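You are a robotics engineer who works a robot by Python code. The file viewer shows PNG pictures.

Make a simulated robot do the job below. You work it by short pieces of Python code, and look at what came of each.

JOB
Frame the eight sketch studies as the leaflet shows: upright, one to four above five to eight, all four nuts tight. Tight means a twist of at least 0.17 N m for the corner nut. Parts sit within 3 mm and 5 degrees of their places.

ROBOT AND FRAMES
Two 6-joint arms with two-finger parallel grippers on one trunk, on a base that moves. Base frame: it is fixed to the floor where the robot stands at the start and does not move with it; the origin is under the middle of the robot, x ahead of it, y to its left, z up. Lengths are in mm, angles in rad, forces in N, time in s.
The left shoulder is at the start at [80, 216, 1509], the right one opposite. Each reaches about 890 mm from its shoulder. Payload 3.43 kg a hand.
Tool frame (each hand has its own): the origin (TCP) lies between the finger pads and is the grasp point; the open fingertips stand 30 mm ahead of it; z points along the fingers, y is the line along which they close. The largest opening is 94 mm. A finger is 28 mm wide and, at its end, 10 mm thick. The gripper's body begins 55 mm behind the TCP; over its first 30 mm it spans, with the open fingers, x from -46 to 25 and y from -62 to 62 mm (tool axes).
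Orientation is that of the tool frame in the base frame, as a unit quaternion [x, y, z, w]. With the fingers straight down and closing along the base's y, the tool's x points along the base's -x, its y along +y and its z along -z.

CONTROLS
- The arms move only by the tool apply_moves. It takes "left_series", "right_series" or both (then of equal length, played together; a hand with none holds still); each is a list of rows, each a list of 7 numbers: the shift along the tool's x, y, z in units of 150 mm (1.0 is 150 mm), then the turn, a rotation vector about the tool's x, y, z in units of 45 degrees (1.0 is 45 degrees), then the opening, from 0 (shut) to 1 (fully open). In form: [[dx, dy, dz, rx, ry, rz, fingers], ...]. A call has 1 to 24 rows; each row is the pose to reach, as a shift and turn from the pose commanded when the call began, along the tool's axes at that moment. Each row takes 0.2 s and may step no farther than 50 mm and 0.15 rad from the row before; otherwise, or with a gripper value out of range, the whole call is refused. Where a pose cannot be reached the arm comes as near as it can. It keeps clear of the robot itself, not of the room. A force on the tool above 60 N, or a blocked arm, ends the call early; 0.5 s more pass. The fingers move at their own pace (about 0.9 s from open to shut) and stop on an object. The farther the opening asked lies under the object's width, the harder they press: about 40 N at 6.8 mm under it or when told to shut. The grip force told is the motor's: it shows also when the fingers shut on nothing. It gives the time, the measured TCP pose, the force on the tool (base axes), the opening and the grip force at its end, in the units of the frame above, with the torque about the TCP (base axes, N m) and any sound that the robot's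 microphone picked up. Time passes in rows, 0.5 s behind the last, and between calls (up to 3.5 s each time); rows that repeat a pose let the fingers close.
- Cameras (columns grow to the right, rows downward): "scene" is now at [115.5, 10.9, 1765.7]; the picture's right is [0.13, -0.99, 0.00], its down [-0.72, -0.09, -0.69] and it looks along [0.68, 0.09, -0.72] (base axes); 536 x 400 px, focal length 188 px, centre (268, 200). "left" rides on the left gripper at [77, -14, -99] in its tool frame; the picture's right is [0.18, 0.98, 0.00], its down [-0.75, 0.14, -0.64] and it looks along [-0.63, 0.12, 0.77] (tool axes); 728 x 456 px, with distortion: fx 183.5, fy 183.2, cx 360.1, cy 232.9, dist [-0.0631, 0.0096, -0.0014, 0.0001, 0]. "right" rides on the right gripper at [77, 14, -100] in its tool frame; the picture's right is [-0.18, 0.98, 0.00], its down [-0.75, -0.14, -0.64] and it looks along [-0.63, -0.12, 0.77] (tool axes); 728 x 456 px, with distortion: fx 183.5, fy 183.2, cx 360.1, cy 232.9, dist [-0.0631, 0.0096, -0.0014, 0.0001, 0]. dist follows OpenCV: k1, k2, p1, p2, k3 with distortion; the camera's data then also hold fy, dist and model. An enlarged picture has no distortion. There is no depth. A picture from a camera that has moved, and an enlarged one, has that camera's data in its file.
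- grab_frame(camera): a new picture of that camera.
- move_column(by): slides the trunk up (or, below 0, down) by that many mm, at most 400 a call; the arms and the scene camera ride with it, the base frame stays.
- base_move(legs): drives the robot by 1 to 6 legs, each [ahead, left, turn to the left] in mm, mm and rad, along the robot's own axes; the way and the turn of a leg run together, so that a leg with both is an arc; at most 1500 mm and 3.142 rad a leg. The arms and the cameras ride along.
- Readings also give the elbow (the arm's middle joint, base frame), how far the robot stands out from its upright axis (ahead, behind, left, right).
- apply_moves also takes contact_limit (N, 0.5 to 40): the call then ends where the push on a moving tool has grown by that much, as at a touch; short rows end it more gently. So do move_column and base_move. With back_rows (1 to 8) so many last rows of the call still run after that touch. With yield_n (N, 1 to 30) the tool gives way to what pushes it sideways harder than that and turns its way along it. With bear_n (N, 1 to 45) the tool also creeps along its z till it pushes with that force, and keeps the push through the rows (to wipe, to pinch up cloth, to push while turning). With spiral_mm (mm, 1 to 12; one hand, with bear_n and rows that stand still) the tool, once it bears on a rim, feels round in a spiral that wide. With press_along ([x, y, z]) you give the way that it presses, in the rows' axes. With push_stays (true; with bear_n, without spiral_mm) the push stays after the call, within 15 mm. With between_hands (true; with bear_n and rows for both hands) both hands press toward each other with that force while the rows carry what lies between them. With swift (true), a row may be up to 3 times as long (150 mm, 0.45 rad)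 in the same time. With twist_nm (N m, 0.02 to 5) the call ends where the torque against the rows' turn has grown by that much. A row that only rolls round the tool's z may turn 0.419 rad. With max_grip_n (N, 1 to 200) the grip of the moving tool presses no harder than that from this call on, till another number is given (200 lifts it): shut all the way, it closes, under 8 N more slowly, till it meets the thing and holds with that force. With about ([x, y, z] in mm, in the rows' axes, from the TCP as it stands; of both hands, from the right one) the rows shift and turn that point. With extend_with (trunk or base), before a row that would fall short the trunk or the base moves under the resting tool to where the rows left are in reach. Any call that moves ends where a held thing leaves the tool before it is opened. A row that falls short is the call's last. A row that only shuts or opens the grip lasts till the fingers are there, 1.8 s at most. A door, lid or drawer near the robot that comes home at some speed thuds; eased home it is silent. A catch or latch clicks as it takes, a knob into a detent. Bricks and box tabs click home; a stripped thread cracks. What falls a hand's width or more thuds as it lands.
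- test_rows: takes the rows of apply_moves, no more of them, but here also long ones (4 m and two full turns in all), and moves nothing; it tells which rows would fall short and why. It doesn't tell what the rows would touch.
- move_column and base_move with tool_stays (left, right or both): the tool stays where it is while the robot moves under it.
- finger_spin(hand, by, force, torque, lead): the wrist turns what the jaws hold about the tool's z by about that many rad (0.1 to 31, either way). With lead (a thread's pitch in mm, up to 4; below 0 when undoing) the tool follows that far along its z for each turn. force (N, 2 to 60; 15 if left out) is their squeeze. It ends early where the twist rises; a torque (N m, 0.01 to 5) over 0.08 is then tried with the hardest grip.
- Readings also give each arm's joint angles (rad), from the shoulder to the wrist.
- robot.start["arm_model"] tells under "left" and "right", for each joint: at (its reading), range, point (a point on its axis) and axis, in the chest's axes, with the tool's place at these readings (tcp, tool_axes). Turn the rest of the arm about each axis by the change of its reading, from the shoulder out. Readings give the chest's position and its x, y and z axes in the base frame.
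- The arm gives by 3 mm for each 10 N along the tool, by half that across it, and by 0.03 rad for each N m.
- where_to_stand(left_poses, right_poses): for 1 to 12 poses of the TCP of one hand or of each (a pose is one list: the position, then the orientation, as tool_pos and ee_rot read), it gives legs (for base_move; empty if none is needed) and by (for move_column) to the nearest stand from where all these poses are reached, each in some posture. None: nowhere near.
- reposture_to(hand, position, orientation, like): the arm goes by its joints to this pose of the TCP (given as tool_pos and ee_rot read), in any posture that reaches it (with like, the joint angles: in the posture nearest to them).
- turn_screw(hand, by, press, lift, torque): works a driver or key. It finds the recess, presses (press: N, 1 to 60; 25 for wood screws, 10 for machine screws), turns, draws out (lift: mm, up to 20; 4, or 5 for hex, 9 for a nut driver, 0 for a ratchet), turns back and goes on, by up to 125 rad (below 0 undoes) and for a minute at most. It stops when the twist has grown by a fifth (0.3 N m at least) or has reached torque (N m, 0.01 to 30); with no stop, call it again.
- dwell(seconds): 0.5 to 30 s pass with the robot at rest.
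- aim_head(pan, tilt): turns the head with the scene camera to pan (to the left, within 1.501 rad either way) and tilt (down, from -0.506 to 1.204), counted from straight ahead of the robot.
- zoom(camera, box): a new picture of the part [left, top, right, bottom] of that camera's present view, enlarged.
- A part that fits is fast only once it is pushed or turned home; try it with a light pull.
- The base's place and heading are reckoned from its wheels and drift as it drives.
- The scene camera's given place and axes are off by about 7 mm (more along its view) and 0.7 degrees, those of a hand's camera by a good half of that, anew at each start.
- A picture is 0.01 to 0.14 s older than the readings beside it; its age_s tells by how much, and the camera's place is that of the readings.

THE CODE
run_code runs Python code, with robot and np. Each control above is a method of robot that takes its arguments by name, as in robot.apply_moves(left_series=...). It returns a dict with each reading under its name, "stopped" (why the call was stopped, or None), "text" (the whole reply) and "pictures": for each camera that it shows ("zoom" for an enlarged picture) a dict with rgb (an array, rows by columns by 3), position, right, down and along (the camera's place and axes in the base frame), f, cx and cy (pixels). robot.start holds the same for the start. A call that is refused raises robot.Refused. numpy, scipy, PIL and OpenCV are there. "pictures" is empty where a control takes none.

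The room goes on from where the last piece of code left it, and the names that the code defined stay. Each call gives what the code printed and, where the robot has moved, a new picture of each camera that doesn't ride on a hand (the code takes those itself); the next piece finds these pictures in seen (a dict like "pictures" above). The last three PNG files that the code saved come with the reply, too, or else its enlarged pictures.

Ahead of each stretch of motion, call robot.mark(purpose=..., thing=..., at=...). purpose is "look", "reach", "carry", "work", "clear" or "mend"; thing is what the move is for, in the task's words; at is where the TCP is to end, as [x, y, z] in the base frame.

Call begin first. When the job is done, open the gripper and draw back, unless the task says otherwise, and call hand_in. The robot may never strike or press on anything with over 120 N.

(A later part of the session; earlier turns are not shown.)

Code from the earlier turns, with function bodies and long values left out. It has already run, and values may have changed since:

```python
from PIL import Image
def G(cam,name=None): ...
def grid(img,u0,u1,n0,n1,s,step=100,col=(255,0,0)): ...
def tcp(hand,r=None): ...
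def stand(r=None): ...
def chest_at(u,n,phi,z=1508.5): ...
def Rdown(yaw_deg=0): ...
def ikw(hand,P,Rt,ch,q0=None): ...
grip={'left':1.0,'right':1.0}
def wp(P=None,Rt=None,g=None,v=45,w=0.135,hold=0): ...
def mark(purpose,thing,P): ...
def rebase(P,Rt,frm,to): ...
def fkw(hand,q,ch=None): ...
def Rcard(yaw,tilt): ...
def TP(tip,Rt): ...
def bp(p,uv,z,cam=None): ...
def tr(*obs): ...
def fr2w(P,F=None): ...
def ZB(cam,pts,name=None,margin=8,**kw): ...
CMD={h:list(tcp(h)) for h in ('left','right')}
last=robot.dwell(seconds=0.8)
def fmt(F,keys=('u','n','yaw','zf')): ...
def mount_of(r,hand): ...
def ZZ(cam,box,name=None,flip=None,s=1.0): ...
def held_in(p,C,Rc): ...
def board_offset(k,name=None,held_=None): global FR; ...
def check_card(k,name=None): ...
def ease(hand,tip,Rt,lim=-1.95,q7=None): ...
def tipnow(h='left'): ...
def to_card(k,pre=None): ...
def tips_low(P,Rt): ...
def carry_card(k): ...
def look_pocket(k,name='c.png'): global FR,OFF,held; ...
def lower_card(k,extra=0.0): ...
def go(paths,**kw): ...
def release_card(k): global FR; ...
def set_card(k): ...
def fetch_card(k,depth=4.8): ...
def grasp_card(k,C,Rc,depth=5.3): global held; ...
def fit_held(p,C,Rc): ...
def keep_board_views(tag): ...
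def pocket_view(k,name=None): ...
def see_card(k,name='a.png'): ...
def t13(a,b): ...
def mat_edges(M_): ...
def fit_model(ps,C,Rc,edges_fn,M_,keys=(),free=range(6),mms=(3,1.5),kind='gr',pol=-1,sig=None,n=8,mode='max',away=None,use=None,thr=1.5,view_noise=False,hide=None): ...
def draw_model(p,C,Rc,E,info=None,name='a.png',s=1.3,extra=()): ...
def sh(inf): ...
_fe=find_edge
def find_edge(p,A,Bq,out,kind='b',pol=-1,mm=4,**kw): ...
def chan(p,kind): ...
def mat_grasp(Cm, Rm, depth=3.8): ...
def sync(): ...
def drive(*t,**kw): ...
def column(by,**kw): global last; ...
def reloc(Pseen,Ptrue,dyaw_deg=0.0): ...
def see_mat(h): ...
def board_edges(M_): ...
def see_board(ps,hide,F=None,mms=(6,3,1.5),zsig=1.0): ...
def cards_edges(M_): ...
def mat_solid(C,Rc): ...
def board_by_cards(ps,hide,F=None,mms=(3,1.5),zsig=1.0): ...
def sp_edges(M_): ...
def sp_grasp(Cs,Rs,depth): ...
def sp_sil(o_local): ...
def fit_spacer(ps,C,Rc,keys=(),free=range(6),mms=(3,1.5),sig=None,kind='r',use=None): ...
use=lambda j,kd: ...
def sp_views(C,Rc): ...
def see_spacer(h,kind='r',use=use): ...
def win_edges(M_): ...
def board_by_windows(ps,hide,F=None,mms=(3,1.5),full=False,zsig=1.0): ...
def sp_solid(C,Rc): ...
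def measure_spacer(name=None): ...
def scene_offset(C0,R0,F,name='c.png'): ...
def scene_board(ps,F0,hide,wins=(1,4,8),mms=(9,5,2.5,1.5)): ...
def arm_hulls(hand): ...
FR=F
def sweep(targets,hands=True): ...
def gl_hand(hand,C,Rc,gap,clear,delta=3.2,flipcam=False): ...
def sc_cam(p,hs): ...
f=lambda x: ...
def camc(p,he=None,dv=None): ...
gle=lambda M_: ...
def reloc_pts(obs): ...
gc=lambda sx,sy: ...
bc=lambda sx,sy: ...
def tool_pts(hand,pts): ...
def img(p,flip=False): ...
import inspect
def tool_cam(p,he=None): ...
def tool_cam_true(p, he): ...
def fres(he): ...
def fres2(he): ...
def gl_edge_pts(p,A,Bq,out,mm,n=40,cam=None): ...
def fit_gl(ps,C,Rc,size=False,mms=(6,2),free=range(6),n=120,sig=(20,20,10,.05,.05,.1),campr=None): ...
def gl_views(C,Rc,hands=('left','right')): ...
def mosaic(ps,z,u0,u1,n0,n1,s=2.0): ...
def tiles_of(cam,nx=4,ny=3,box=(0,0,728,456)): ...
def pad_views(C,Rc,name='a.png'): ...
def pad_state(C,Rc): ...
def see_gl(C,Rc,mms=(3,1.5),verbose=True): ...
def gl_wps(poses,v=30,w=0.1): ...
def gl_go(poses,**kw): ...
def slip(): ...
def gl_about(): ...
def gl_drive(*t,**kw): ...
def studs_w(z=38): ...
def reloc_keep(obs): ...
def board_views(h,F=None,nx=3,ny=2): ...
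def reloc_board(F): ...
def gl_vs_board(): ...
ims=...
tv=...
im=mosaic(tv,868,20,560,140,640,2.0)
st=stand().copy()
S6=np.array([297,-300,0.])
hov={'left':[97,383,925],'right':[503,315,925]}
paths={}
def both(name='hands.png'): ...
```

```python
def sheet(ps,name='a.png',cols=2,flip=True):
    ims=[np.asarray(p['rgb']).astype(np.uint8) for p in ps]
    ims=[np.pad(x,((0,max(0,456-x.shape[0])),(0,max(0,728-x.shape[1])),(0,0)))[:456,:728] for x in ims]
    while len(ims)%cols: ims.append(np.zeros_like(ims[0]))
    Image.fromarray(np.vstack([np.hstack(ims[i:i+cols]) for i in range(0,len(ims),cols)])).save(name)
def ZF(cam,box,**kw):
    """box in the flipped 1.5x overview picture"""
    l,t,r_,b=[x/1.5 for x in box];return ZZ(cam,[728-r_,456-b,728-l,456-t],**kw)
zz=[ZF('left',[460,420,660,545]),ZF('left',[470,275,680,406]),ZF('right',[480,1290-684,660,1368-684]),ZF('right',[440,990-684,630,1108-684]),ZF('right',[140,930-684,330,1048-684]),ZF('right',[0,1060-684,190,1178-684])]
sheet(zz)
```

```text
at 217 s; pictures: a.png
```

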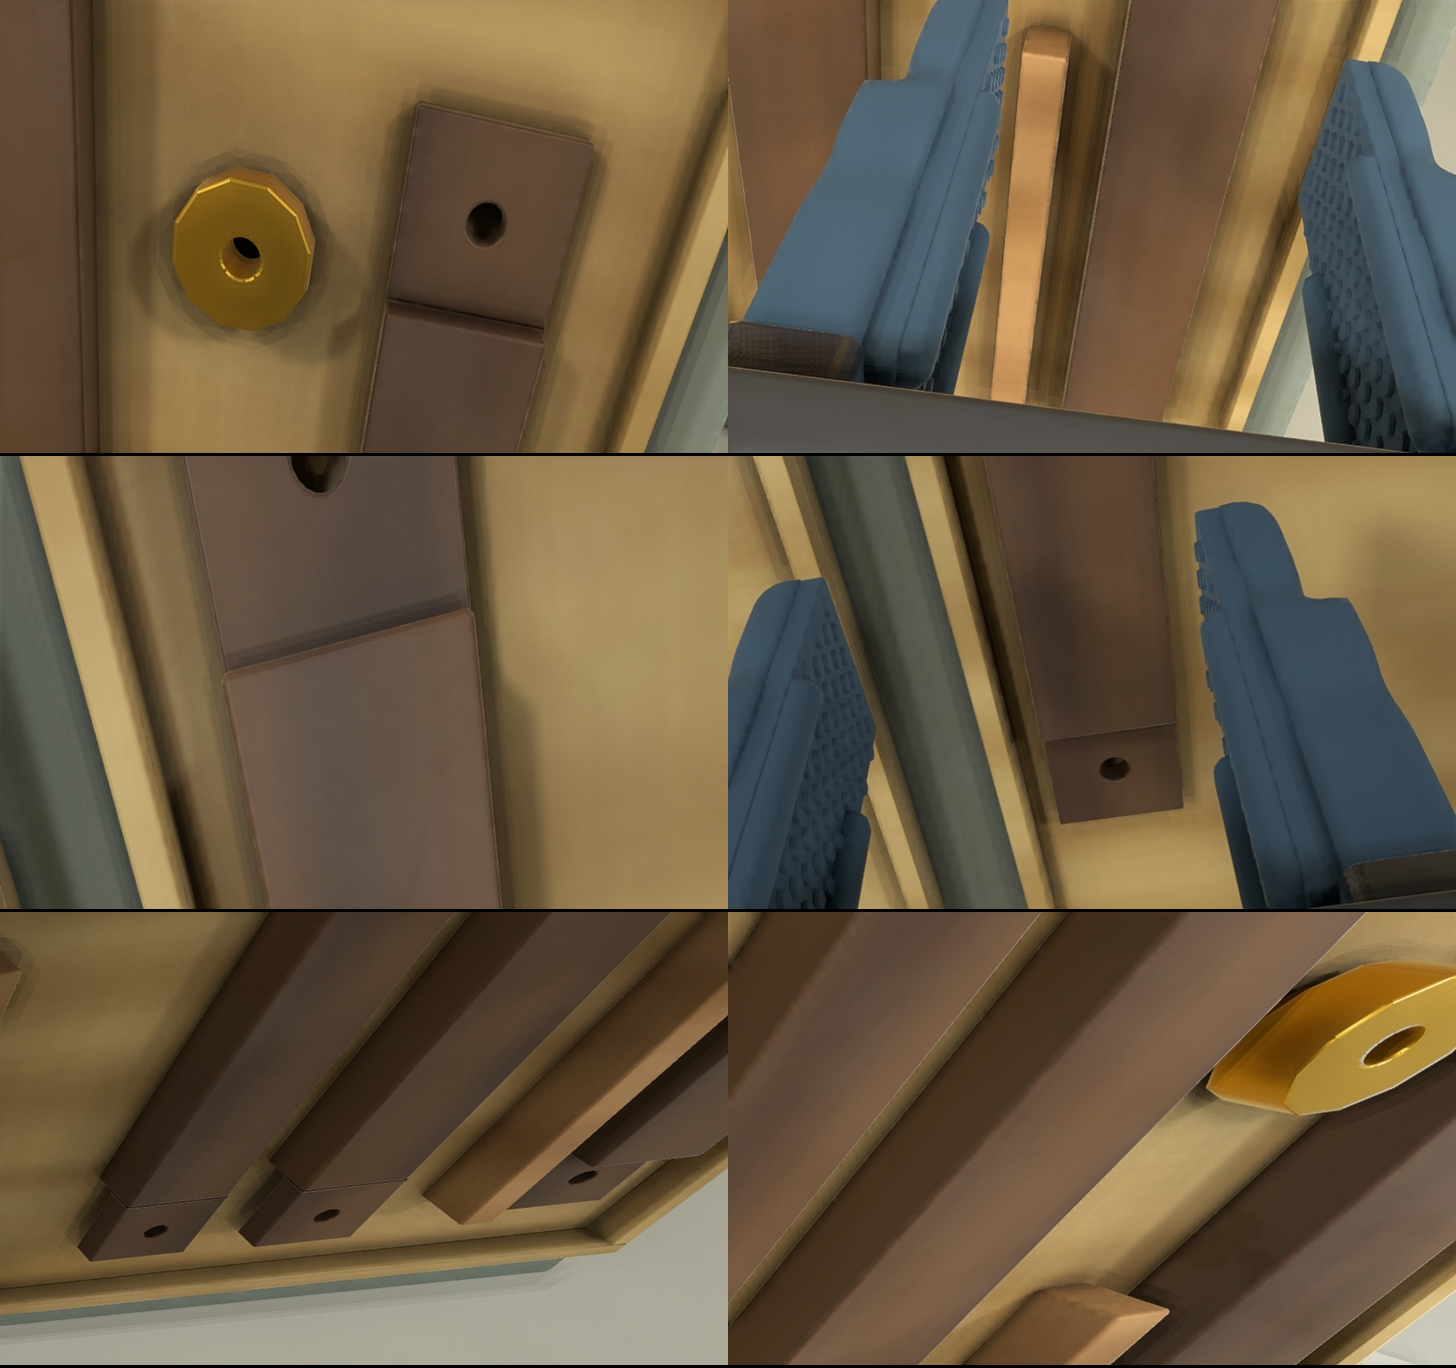

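```python
np.set_printoptions(suppress=True)
print('nut A top',tr((zz[0],241,260),(zz[5],666,135)))
print('strip top',tr((zz[1],338,57),(zz[5],441,399)),tr((zz[1],294,55),(zz[5],396,409)))
for z in (866,868,870,872,874):
    b=bp(zz[2],[(224,226),(473,156)],z);f=bp(zz[3],[(317,286),(446,267)],z)
    print('R body z',z,b[:,:2].round(1).tolist(),f[:,:2].round(1).tolist(),'w',np.linalg.norm(b[0]-b[1]).round(1),np.linalg.norm(f[0]-f[1]).round(1),'len',np.linalg.norm(b.mean(0)-f.mean(0)).round(1))
for z in (860,862,864,866):
    t=bp(zz[3],[(333,367),(455,351),(387,312)],z);nh=bp(zz[2],(321,36),z)
    print('R tab z',z,t[:,:2].round(1).tolist(),'near hole far edge',nh[:2].round(1),'w',np.linalg.norm(t[0]-t[1]).round(1))
    t=bp(zz[0],[(417,103),(593,146),(486,224),(387,299),(545,328),(467,222),(506,226)],z);print('L tab',t[:,:2].round(1).tolist(),'w',np.linalg.norm(t[0]-t[1]).round(1),'far hole',bp(zz[4],(582,265),z)[:2].round(1))
for z in (868,870,872):
    print('L body',z,bp(zz[0],[(389,313),(544,346)],z)[:,:2].round(1).tolist(),'long far holes',bp(zz[4],[(155,319),(326,303)],z)[:,:2].round(1).tolist())
tL=tiles_of('left',4,3,(150,0,578,300));tR=tiles_of('right',4,3,(150,0,578,300))
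a=grid(mosaic(tL,870,20,280,270,570,3.0),20,280,270,570,3.0,step=20);b=grid(mosaic(tR,870,420,600,160,460,3.0),420,600,160,460,3.0,step=20)
Image.fromarray(np.hstack([a,b])).save('a.png')
```

```text
nut A top (array([120.1, 350.3, 874.2]), [1.3, 1.3])
strip top (array([105. , 407.5, 873.3]), [1.7, 1.7]) (array([114.4, 408. , 874.4]), [1.5, 1.5])
R body z 866 [[498.8, 202.5], [467.4, 202.4]] [[499.6, 384.2], [469.5, 384.3]] w 31.4 30.1 len 181.8
R body z 868 [[498.6, 202.9], [467.5, 202.8]] [[499.4, 382.7], [469.6, 382.8]] w 31.1 29.8 len 179.9
R body z 870 [[498.4, 203.3], [467.7, 203.2]] [[499.2, 381.2], [469.7, 381.3]] w 30.8 29.5 len 178.0
R body z 872 [[498.3, 203.6], [467.8, 203.6]] [[499.0, 379.7], [469.8, 379.8]] w 30.5 29.2 len 176.2
R body z 874 [[498.1, 204.0], [467.9, 204.0]] [[498.8, 378.3], [470.0, 378.3]] w 30.1 28.9 len 174.3
R tab z 860 [[500.5, 415.0], [469.2, 415.4], [484.6, 399.7]] near hole far edge [483.4 189.1] w 31.3
L tab [[93.7, 322.0], [61.8, 322.2], [77.2, 337.8], [92.8, 354.1], [61.1, 353.3], [80.8, 338.1], [73.5, 337.4]] w 31.9 far hole [ 60.7 558.7]
R tab z 862 [[500.3, 413.2], [469.3, 413.6], [484.6, 398.1]] near hole far edge [483.4 189.6] w 31.0
L tab [[93.7, 321.8], [62.2, 322.0], [77.5, 337.4], [92.9, 353.6], [61.5, 352.8], [81.0, 337.8], [73.8, 337.0]] w 31.6 far hole [ 64.9 555.5]
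R tab z 864 [[500.1, 411.5], [469.4, 411.9], [484.5, 396.5]] near hole far edge [483.4 190.1] w 30.7
L tab [[93.8, 321.6], [62.6, 321.8], [77.7, 337.1], [93.0, 353.1], [61.9, 352.3], [81.2, 337.4], [74.1, 336.7]] w 31.3 far hole [ 69.1 552.4]
R tab z 866 [[499.9, 409.7], [469.5, 410.1], [484.5, 394.9]] near hole far edge [483.3 190.6] w 30.4
L tab [[93.9, 321.4], [63.0, 321.6], [78.0, 336.7], [93.1, 352.5], [62.3, 351.8], [81.4, 337.1], [74.3, 336.3]] w 30.9 far hole [ 73.3 549.2]
L body 868 [[92.3, 354.4], [61.9, 354.5]] long far holes [[208.5, 551.0], [152.4, 552.5]]
L body 870 [[92.4, 353.8], [62.3, 353.9]] long far holes [[211.3, 547.8], [155.8, 549.2]]
L body 872 [[92.5, 353.3], [62.8, 353.4]] long far holes [[214.1, 544.5], [159.2, 546.0]]
at 217 s; pictures: a.png
```

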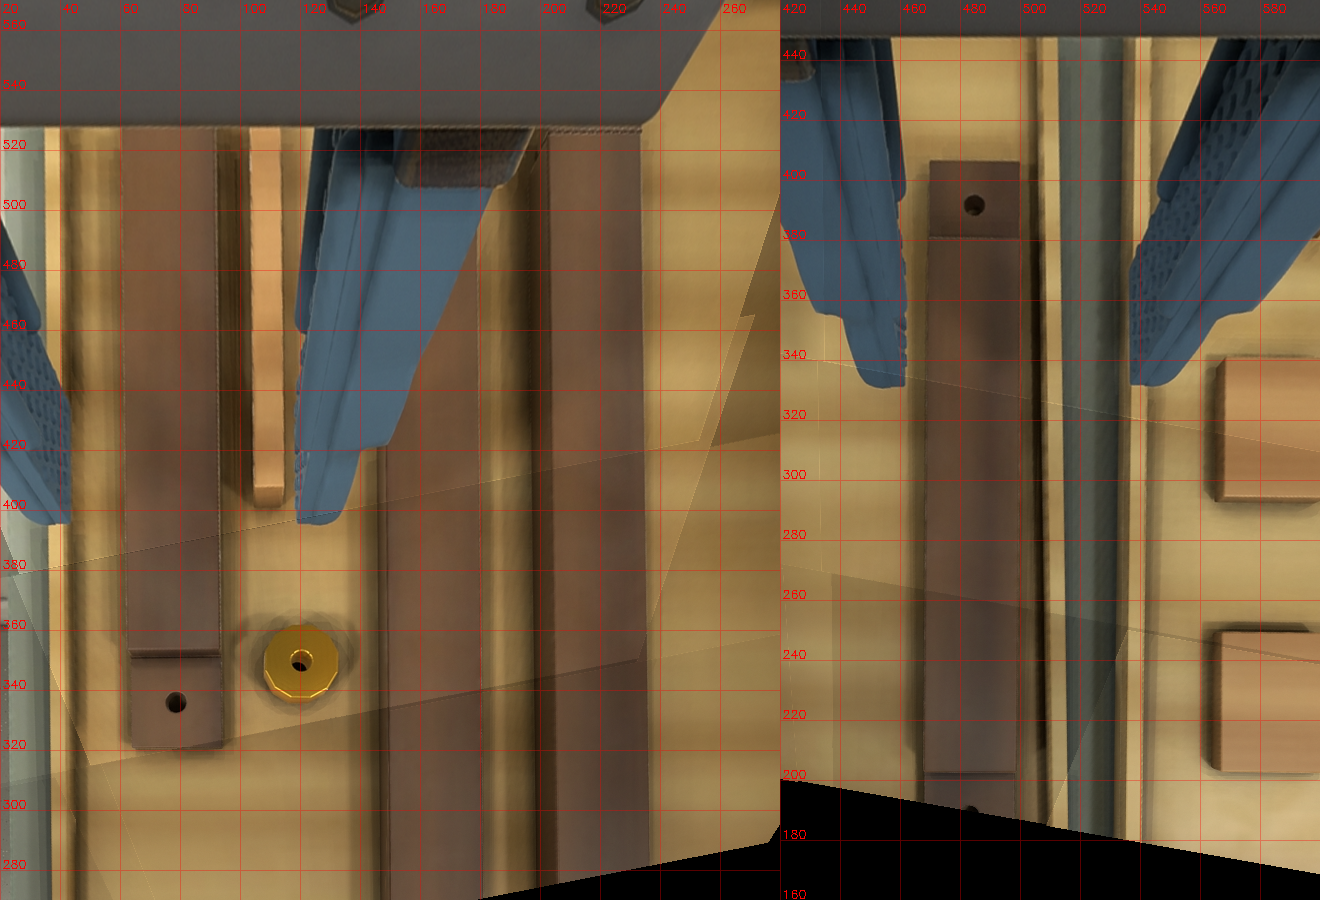

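```python
z2=[ZB('left',[[u,n,860] for u in (470,530) for n in (520,610)],margin=3),ZB('left',[[u,n,860] for u in (470,530) for n in (420,520)],margin=3),
    ZB('right',[[u,n,865] for u in (480,530) for n in (270,310)],margin=3),ZB('right',[[u,n,865] for u in (480,530) for n in (380,420)],margin=3)]
sheet(z2)
```

```text
at 217 s; pictures: a.png
```

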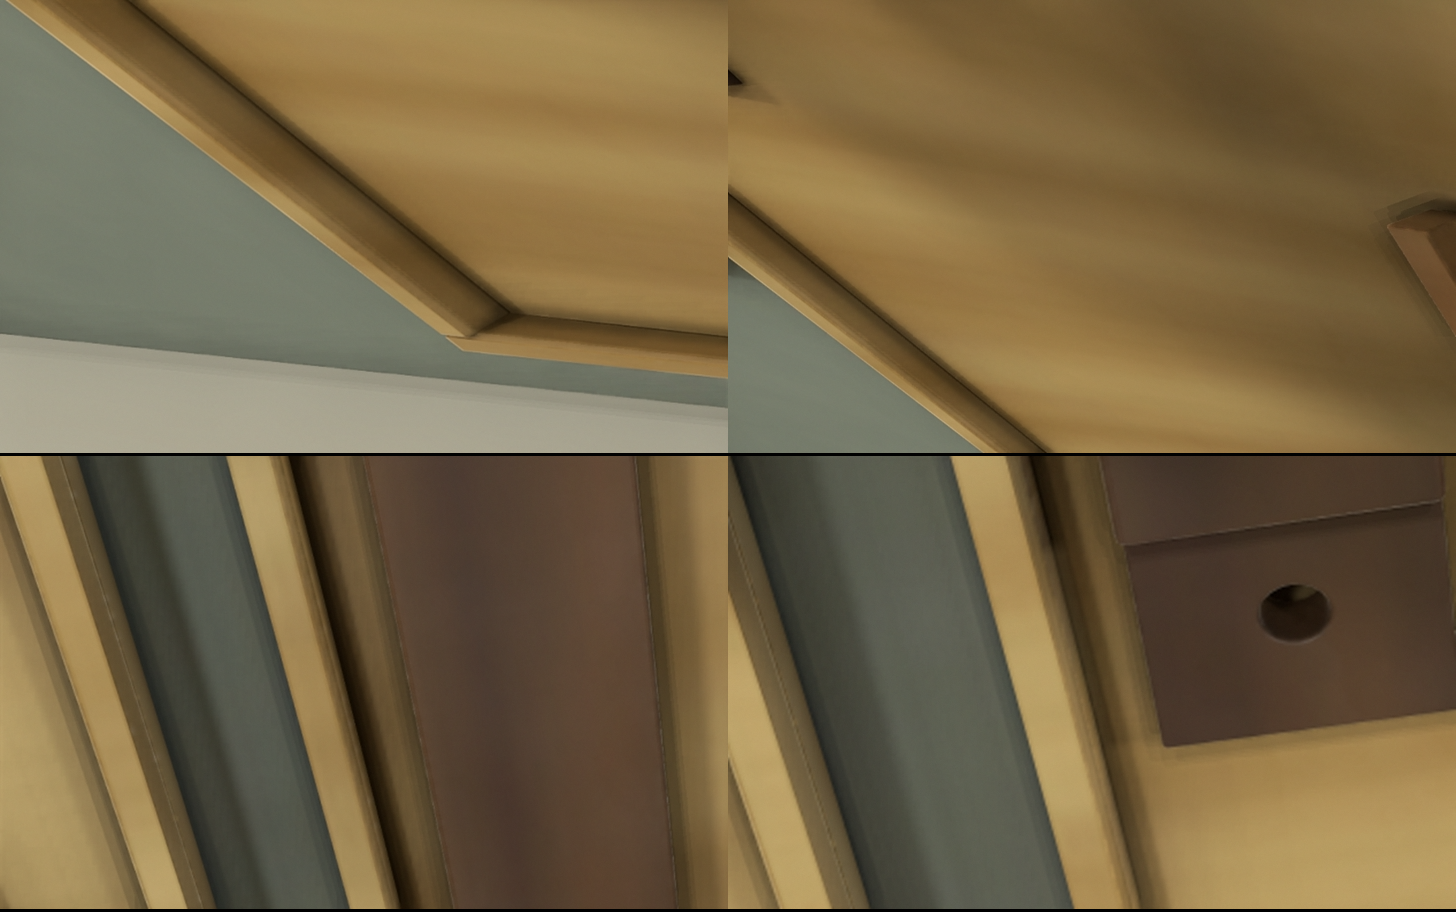

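```python
for zf_ in (856,857,858):
    b=bp(z2[0],(512,313),zf_)
    zs=np.linspace(858,875,171);d=[np.linalg.norm(bp(z2[0],(470,337),z)[:2]-b[:2]) for z in zs];print(zf_,b.round(1),'rim top',zs[np.argmin(d)],round(min(d),2))
print('tab corner',tr((z2[1],15,83),(zz[3],455,351)))
for z in (864,865,866): print(z,bp(z2[2],[(227,0),(275,0),(288,0),(346,452),(390,452),(400,452)],z)[:,:2].round(1).tolist(),bp(z2[3],[(222,0),(284,0),(345,452),(400,452)],z)[:,:2].round(1).tolist(), 'left cam outer edge',bp(z2[1],[(0,258),(255,452)],z)[:,:2].round(1).tolist())
print(bp(z2[2],[(370,0),(455,452),(636,0),(677,452)],870).round(1))
```

```text
856 [511.1 598.5 856. ] rim top 864.1 0.21
857 [509.  597.1 857. ] rim top 865.1 0.23
858 [507.  595.6 858. ] rim top 866.0 0.22
tab corner (array([469. , 409.6, 861.8]), [3.1, 3.1])
864 [[515.8, 259.8], [510.1, 260.8], [508.6, 261.1], [515.7, 316.6], [509.4, 317.7], [507.9, 318.0]] [[514.5, 372.0], [508.7, 373.0], [513.7, 433.3], [507.8, 434.4]] left cam outer edge [[520.0, 462.2], [518.1, 535.1]]
865 [[515.6, 259.7], [510.0, 260.7], [508.5, 261.0], [515.5, 316.2], [509.2, 317.4], [507.8, 317.6]] [[514.3, 371.3], [508.6, 372.4], [513.6, 432.3], [507.7, 433.5]] left cam outer edge [[517.8, 461.3], [515.9, 533.9]]
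866 [[515.4, 259.6], [509.8, 260.6], [508.3, 260.8], [515.3, 315.8], [509.1, 317.0], [507.7, 317.2]] [[514.1, 370.6], [508.4, 371.7], [513.4, 431.4], [507.5, 432.5]] left cam outer edge [[515.6, 460.5], [513.7, 532.6]]
[[498.4 262.1 870. ]
 [499.5 317.  870. ]
 [468.  267.6 870. ]
 [468.6 322.7 870. ]]
at 217 s; pictures: none, as the robot has not moved
```

```python
RAIL=dict(W=30.0,T=12.0,tab=6.0)
CsL=np.array([77.3,336.9+104.5,870.5]);CsR=np.array([483.9,291.3,870.5]);yL,yR=0.1,-0.4
tipL=np.array([77.4,384.5,862.5]);tipR=np.array([478.2,282,868.0])
paths={'left':[wp(TP(tipL+[0,0,26],Rdown(yL)),Rdown(yL),44/94,v=30),wp(TP(tipL,Rdown(yL)),Rdown(yL),44/94,v=12)],
       'right':[wp(TP(tipR+[0,0,20],Rdown(yR)),Rdown(yR),grip['right'],v=30),wp(TP(tipR,Rdown(yR)),Rdown(yR),grip['right'],v=10)]}
go(paths,dry=True)
mark('reach','short rails',paths['left'][-1]['P']);go(paths,settle=1)
def finger_view(h,r_=45):
    P,Rt=tcp(h);return ZB(h,tool_pts(h,[[x,y,30] for x in (-25,r_) for y in (-38,38)]),margin=2)
z3=[finger_view('left'),finger_view('right'),ZB('left',[[u,n,865] for u in (55,100) for n in (318,365)],margin=3),ZB('right',[[u,n,865] for u in (462,505) for n in (170,215)],margin=3)];sheet(z3)
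```

```text
left 6 rows; ik err 0.0 end q [-0.01  0.79  0.    0.81  0.   -1.6   0.  ] min q6 -1.78 min q4 0.81 q7 0.0 0.02 elbow low [  79.   64. 1122.]
right 6 rows; ik err 0.0 end q [-0.05  0.43  0.    1.46 -0.   -1.89  0.07] min q6 -1.97 min q4 1.42 q7 0.02 0.07 elbow low [ 497.  -30. 1038.]
every row is in reach
left P [ 75.4 386.1 893. ] z [-0.002  0.001 -1.   ] x [-0.002 -1.    -0.001] F [ 0.1 -1.   0.2] T [ 0.02  0.04 -0.01] gap 44.6 grip 0.1
right P [477.9 282.9 899.4] z [-0.002 -0.004 -1.   ] x [-0.002 -1.     0.004] F [-0.4 -0.1 -0.4] T [ 0.01 -0.03  0.03] gap 51.7 grip 0.0
  t 218.7 stand [ 288.504 -294.609    0.004] chest z 1350.2 ['stops so far: 1'] 
  resid left [-2.   1.6  0.5] [ 0.001  0.002 -0.003] 7 rows
  resid right [-0.3  0.9  1.4] [-0.004  0.002  0.005] 7 rows
at 219 s; pictures: scene, a.png
```

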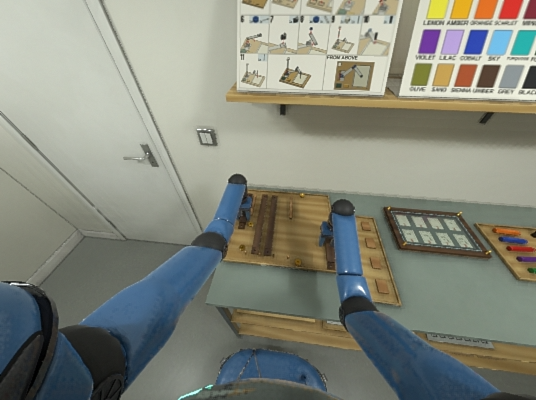

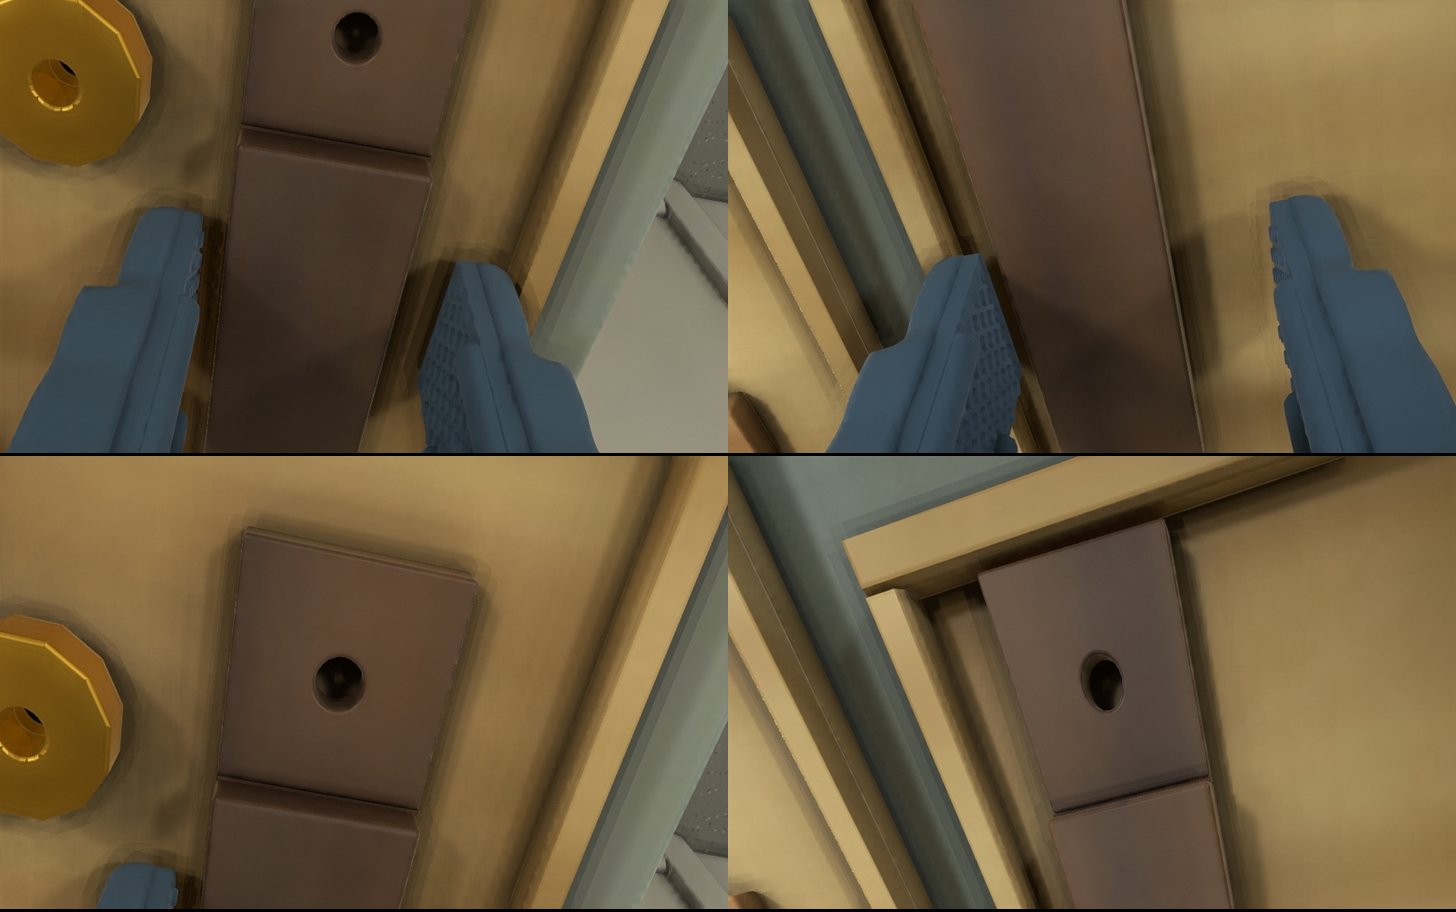

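```python
print('R corners',tr((z3[3],323,364),(zz[2],224,226)),tr((z3[3],484,327),(zz[2],473,156)))
print('L hole',tr((z3[2],339,228),(zz[0],486,224)),'L corners',tr((z3[2],216,341),(zz[0],389,313)),tr((z3[2],418,378),(zz[0],544,346)))
for z in (869,870,871,872):
    a=bp(z3[1],[(185,0),(333,452)],z);b=bp(z3[1],[(396,0),(473,452)],z);c=bp(z3[3],[(323,364),(484,327)],z);d=bp(z3[2],[(216,341),(418,378)],z)
    print(z,'R sides',a[:,0].round(1),b[:,0].round(1),'R corners w',np.linalg.norm(c[0]-c[1]).round(2),c[:,:2].round(1).tolist(),'L w',np.linalg.norm(d[0]-d[1]).round(2),d[:,:2].round(1).tolist())
for z in (864,865,866):
    c=bp(z3[3],[(250,119),(436,63),(374,226)],z);d=bp(z3[2],[(243,76),(477,127),(339,228),(313,228),(365,228)],z)
    print(z,'R tab w',np.linalg.norm(c[0]-c[1]).round(2),c[2].round(1),'L tab w',np.linalg.norm(d[0]-d[1]).round(2),d[2].round(1),'hole d',np.linalg.norm(d[3]-d[4]).round(2))
print('rim',bp(z3[3],[(176,133),(190,143)],866.5).round(1),bp(z3[1],[(118,0),(126,0)],866.5).round(1))
print(z3[1]['tool'][0],z3[0]['tool'][0])
```

```text
R corners (array([498.6, 203.3, 871.5]), [0.4, 0.4]) (array([468.2, 203.7, 873.8]), [0.3, 0.3])
L hole (array([ 79.5, 334.5, 878.8]), [0.1, 0.1]) L corners (array([ 92.9, 351.1, 879.9]), [0.0, 0.0]) (array([ 64.4, 351.4, 879.3]), [0.1, 0.1])
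869 R sides [500.6 501.5] [469.1 470.7] R corners w 30.86 [[499.6, 202.9], [468.7, 203.5]] L w 30.86 [[93.2, 355.5], [62.4, 355.5]]
870 R sides [500.3 501.2] [469.1 470.6] R corners w 30.64 [[499.3, 203.0], [468.7, 203.5]] L w 30.61 [[93.2, 355.1], [62.6, 355.1]]
871 R sides [500.  500.9] [469.  470.5] R corners w 30.41 [[499.0, 203.0], [468.6, 203.5]] L w 30.37 [[93.2, 354.7], [62.8, 354.7]]
872 R sides [499.8 500.6] [469.  470.5] R corners w 30.18 [[498.8, 203.0], [468.6, 203.5]] L w 30.12 [[93.1, 354.3], [63.0, 354.3]]
864 R tab w 30.78 [484.5 186.7 864. ] L tab w 31.14 [ 78.2 338.2 864. ] hole d 7.35
865 R tab w 30.56 [484.4 186.8 865. ] L tab w 30.9 [ 78.3 337.9 865. ] hole d 7.3
866 R tab w 30.35 [484.2 186.9 866. ] L tab w 30.66 [ 78.4 337.7 866. ] hole d 7.24
rim [[511.2 171.1 866.5]
 [509.6 172.5 866.5]] [[511.5 224.1 866.5]
 [510.2 224.3 866.5]]
[477.465 282.333 898.387] [ 75.534 385.457 891.842]
at 219 s; pictures: none, as the robot has not moved
```

```python
PL_=CMD['left'][0]+[1.6,-0.5,0];PR_=CMD['right'][0]+[0.3,-0.3,-5.3]
mark('reach','short rails',PR_)
go({'left':[wp(PL_,None,v=5)],'right':[wp(PR_,None,v=4)]},blend=1.0,pre={'right':36.5/94},post={'left':0.0,'right':0.0})
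print(last['left_grip_force'],last['right_grip_force'])
z4=[finger_view('left'),finger_view('right')];sheet(z4)
```

```text
left P [ 77.1 386.3 891.7] z [-0.002  0.001 -1.   ] x [-0.002 -1.    -0.001] F [-0.3 -0.6  1.1] T [ 0.01 -0.    0.01] gap 30.0 grip 39.7
right P [477.4 279.4 893.6] z [ 0.007 -0.004 -1.   ] x [-0.002 -1.     0.004] F [-0.4  0.9 -0.6] T [0.01 0.01 0.  ] gap 30.0 grip 39.5
  t 221.1 stand [ 288.559 -294.692    0.004] chest z 1350.2 ['stops so far: 1'] 
  resid left [-1.2  1.8 -1. ] [ 0.001  0.001 -0.002] 5 rows
  resid right [-1.  -2.6  0.4] [-0.003 -0.008  0.003] 5 rows
39.7 39.5
at 221 s; pictures: scene, a.png
```

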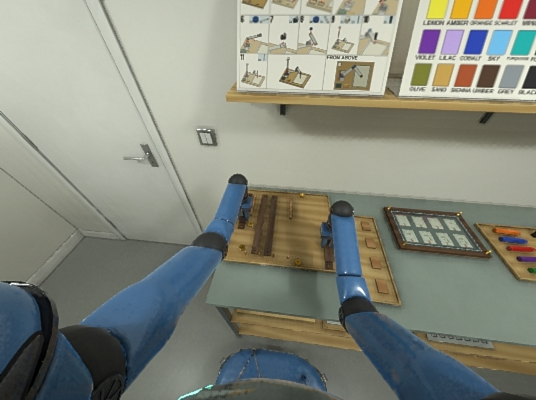

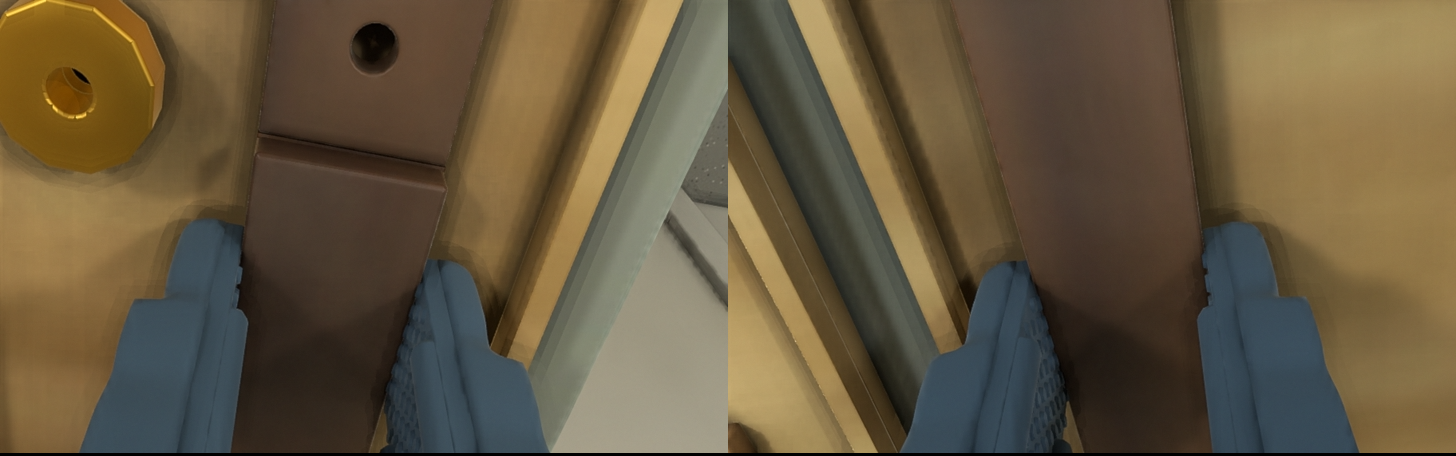

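```python
st=stand().copy();S7=np.array([980,-297,0.])
hov={'left':fr2w([-164.5,-56.5,38+20+4]),'right':fr2w([164.5,-12,38+20+4])}
paths={}
for h in hov:
    P,Rt=rebase(TP(hov[h],Rdown(FR['yaw'])),Rdown(FR['yaw']),st,S7)
    paths[h]=[wp(CMD[h][0]+[0,0,26],None,v=18),wp(P,Rt,v=40)];print(h,P.round(1))
go(paths,dry=True)
mark('carry','short rails',paths['left'][-1]['P']);go(paths)
def rail_views(h):
    return [ZB(h,tool_pts(h,[[x,y,24] for x in xs for y in (-22,22)]),margin=2) for xs in ((75,115),(35,80),(-10,40),(-75,-10))]
rv={h:rail_views(h) for h in ('left','right')};sheet([rv['left'][1],rv['right'][0],rv['left'][3],rv['right'][3]])
```

```text
left [120.9 363.2 952.9]
right [449.9 407.  952.9]
left 7 rows; ik err 0.0 end q [-0.09  0.73  0.    1.13 -0.   -1.86  0.08] min q6 -1.86 min q4 0.82 q7 0.01 0.08 elbow low [  96.   49. 1104.]
right 7 rows; ik err 0.0 end q [-0.08  0.9   0.    0.81 -0.   -1.7   0.09] min q6 -1.93 min q4 0.81 q7 0.06 0.09 elbow low [ 496.  -31. 1037.]
every row is in reach
left P [120.2 362.2 952.3] z [-0.004  0.002 -1.   ] x [-0.002 -1.    -0.002] F [-0.5 -1.1  0.5] T [-0.02 -0.01 -0.03] gap 0.0 grip 31.1
right P [448.8 407.7 952.5] z [-0.004  0.002 -1.   ] x [-0.002 -1.    -0.002] F [-0.2 -0.2 -0.9] T [ 0.04 -0.02  0.01] gap 30.0 grip 40.2
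  t 223.3 stand [ 288.559 -294.692    0.004] chest z 1350.2 ['stops so far: 1', 'stopped in row 7 (left hand): the held thing left the tool; the commanded pose is now the measured one'] 
  resid left [-0.3 -1.1 -0.3] [0.002 0.004 0.   ] 7 rows
  resid right [-1.1  0.7 -0.4] [0.002 0.004 0.   ] 7 rows
at 223 s; pictures: scene, a.png
```

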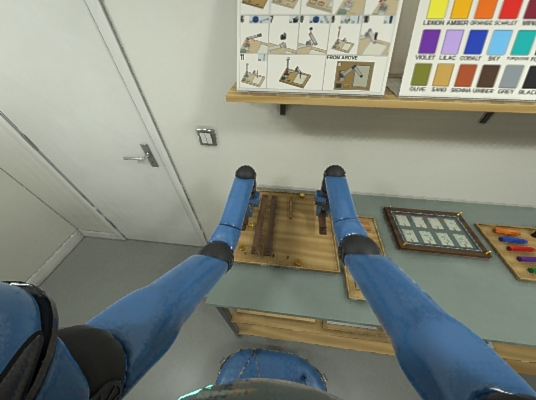

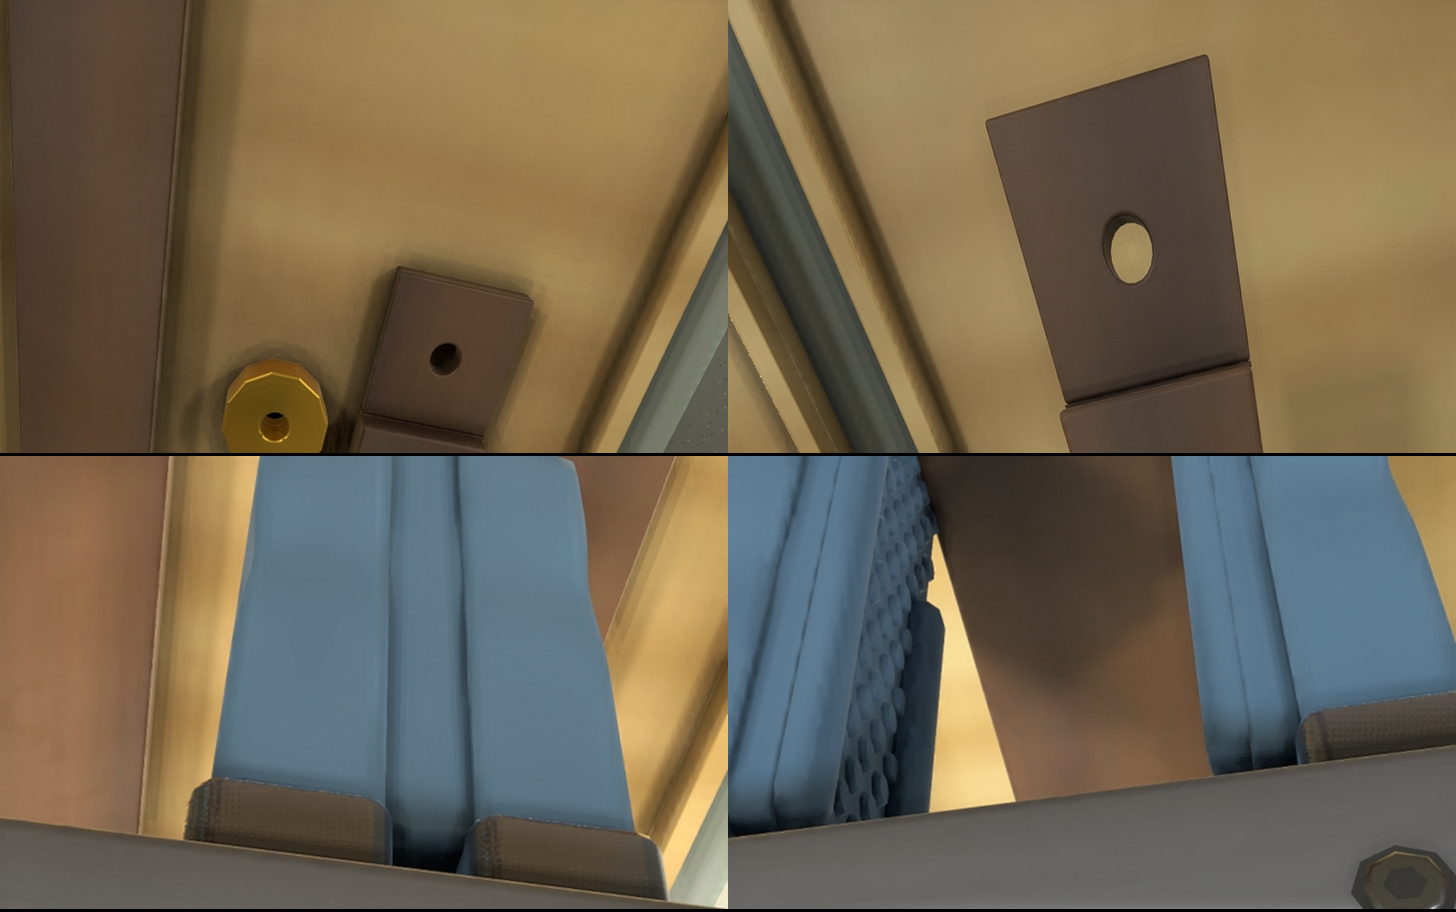

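```python
print([l for l in last['text'].split('\n') if 'sound' in l or 'stop' in l or 'hear' in l]);print([k for k in last if k not in ('text','pictures')])
sync()
tL=tiles_of('left',4,3,(150,0,578,300))
tv=[ZB('scene',[[u,n,860] for u in (30,280) for n in ns],margin=3) for ns in ((280,450),(420,600))]
a=grid(mosaic(tL,871,20,280,270,600,2.7),20,280,270,600,2.7,step=20);b=grid(mosaic(tv,871,20,280,270,600,2.7),20,280,270,600,2.7,step=20)
Image.fromarray(np.hstack([a,b])).save('a.png');both()
```

```text
['stops so far: 1', 'stopped in row 7 (left hand): the held thing left the tool; the commanded pose is now the measured one']
['stopped', 'time', 'left_tool_pos', 'left_ee_rot', 'left_wrist_force', 'left_ft_torque', 'left_finger_gap', 'left_grip_force', 'left_joint angles', 'left_elbow', 'right_tool_pos', 'right_ee_rot', 'right_wrist_force', 'right_ft_torque', 'right_finger_gap', 'right_grip_force', 'right_joint angles', 'right_elbow', "left joints allow a turn about the tool's z of", "right joints allow a turn about the tool's z of", 'trunk travel left (down, up)', 'robot x, y, heading', 'stands out', 'chest position', 'chest axes', 'head pan, tilt', 'stops so far', 'stopped in row 7 (left hand)']
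at 223 s; pictures: a.png, hands.png
```

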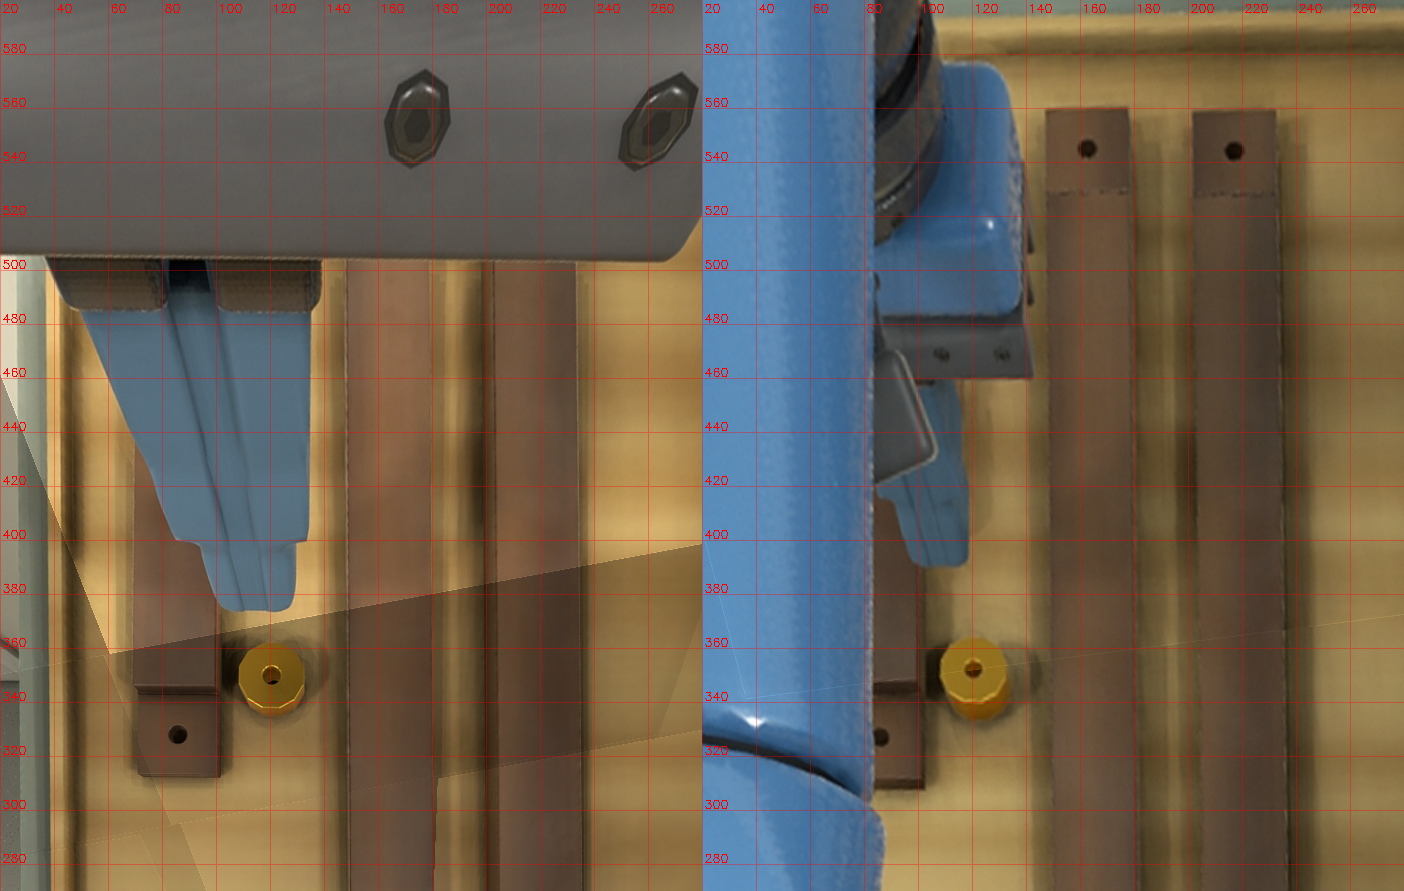

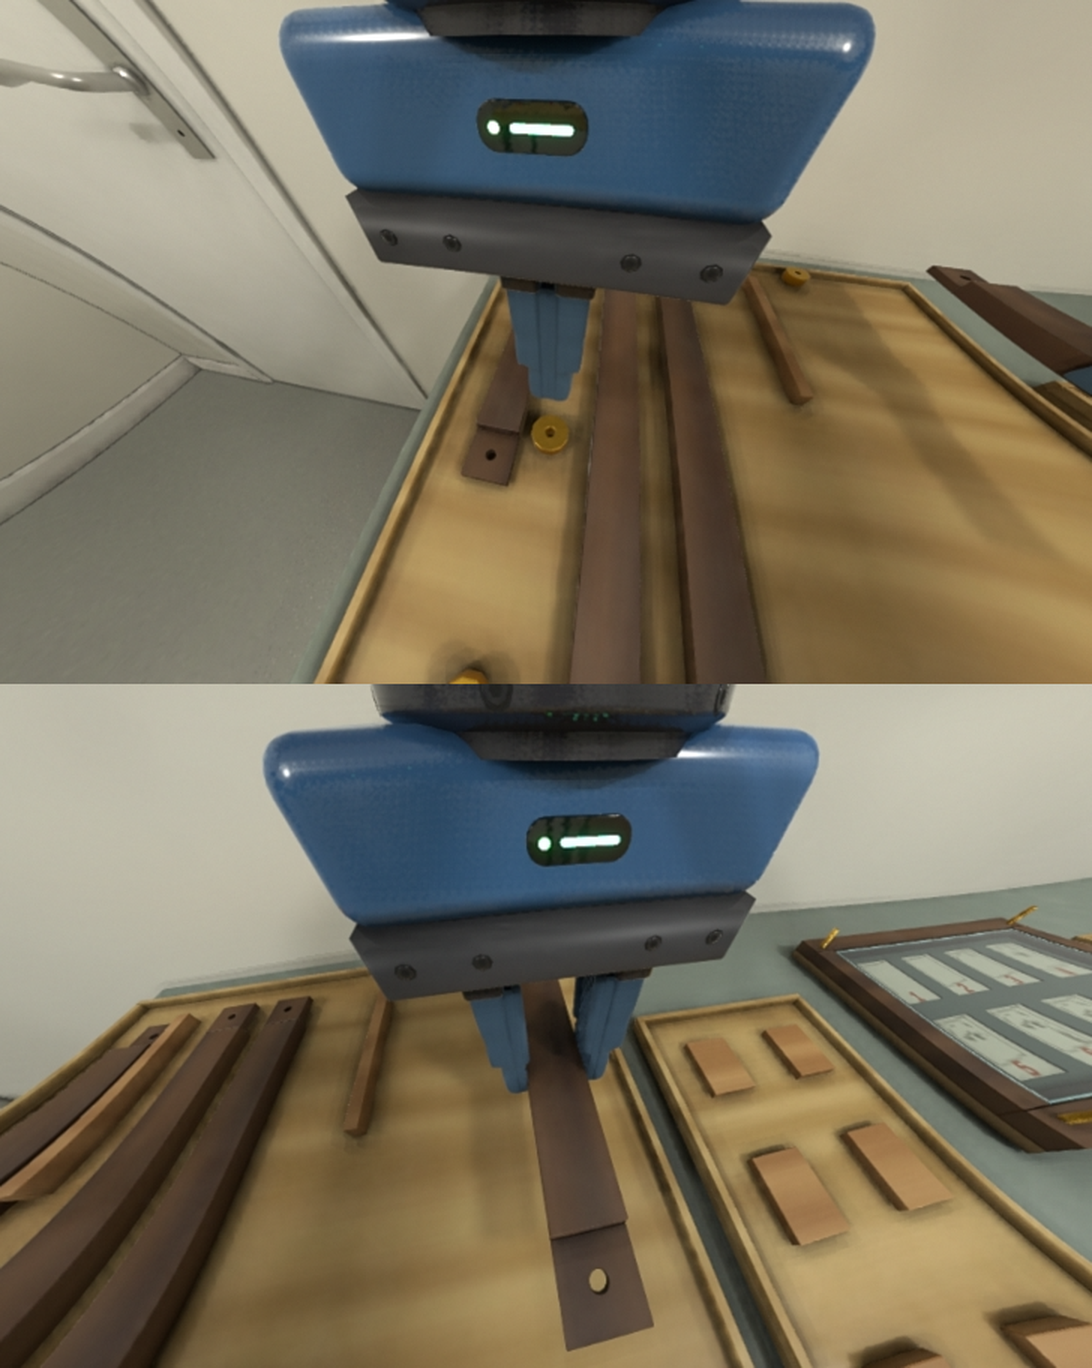

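```python
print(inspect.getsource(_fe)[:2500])
z5=[ZB('left',tool_pts('right',[[x,y,24] for x in (-135,-80) for y in (-18,18)]),margin=3),ZB('left',tool_pts('right',[[x,y,24] for x in (-90,0) for y in (-18,18)]),margin=3),rv['right'][0],rv['right'][1]]
sheet(z5)
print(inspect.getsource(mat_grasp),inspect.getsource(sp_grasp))
```

```text
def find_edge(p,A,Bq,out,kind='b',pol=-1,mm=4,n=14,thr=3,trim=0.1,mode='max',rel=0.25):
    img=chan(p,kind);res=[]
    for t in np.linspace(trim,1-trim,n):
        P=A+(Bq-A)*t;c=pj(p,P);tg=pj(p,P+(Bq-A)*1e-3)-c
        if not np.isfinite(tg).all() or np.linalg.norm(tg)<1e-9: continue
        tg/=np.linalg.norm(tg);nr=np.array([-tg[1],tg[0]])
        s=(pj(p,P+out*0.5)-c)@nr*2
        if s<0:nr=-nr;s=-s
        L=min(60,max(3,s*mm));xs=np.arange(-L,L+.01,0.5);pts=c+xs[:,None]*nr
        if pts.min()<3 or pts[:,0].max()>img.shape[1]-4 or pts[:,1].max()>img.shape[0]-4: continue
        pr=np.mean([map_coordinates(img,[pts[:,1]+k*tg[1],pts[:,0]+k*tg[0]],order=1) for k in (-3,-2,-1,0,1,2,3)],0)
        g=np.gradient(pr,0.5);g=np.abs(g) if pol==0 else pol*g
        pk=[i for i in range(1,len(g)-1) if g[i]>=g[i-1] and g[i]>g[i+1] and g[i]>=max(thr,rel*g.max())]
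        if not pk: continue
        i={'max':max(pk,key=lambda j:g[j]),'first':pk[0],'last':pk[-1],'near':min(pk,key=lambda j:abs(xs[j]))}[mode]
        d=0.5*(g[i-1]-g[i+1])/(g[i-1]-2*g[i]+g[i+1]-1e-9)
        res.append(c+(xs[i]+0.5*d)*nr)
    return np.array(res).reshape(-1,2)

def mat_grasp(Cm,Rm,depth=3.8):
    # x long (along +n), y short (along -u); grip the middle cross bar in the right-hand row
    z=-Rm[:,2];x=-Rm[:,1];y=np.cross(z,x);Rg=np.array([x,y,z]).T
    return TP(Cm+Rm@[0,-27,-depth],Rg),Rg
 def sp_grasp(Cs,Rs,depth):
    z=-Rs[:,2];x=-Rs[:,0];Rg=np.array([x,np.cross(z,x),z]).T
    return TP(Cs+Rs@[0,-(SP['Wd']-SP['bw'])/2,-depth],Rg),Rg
at 223 s; pictures: a.png
```

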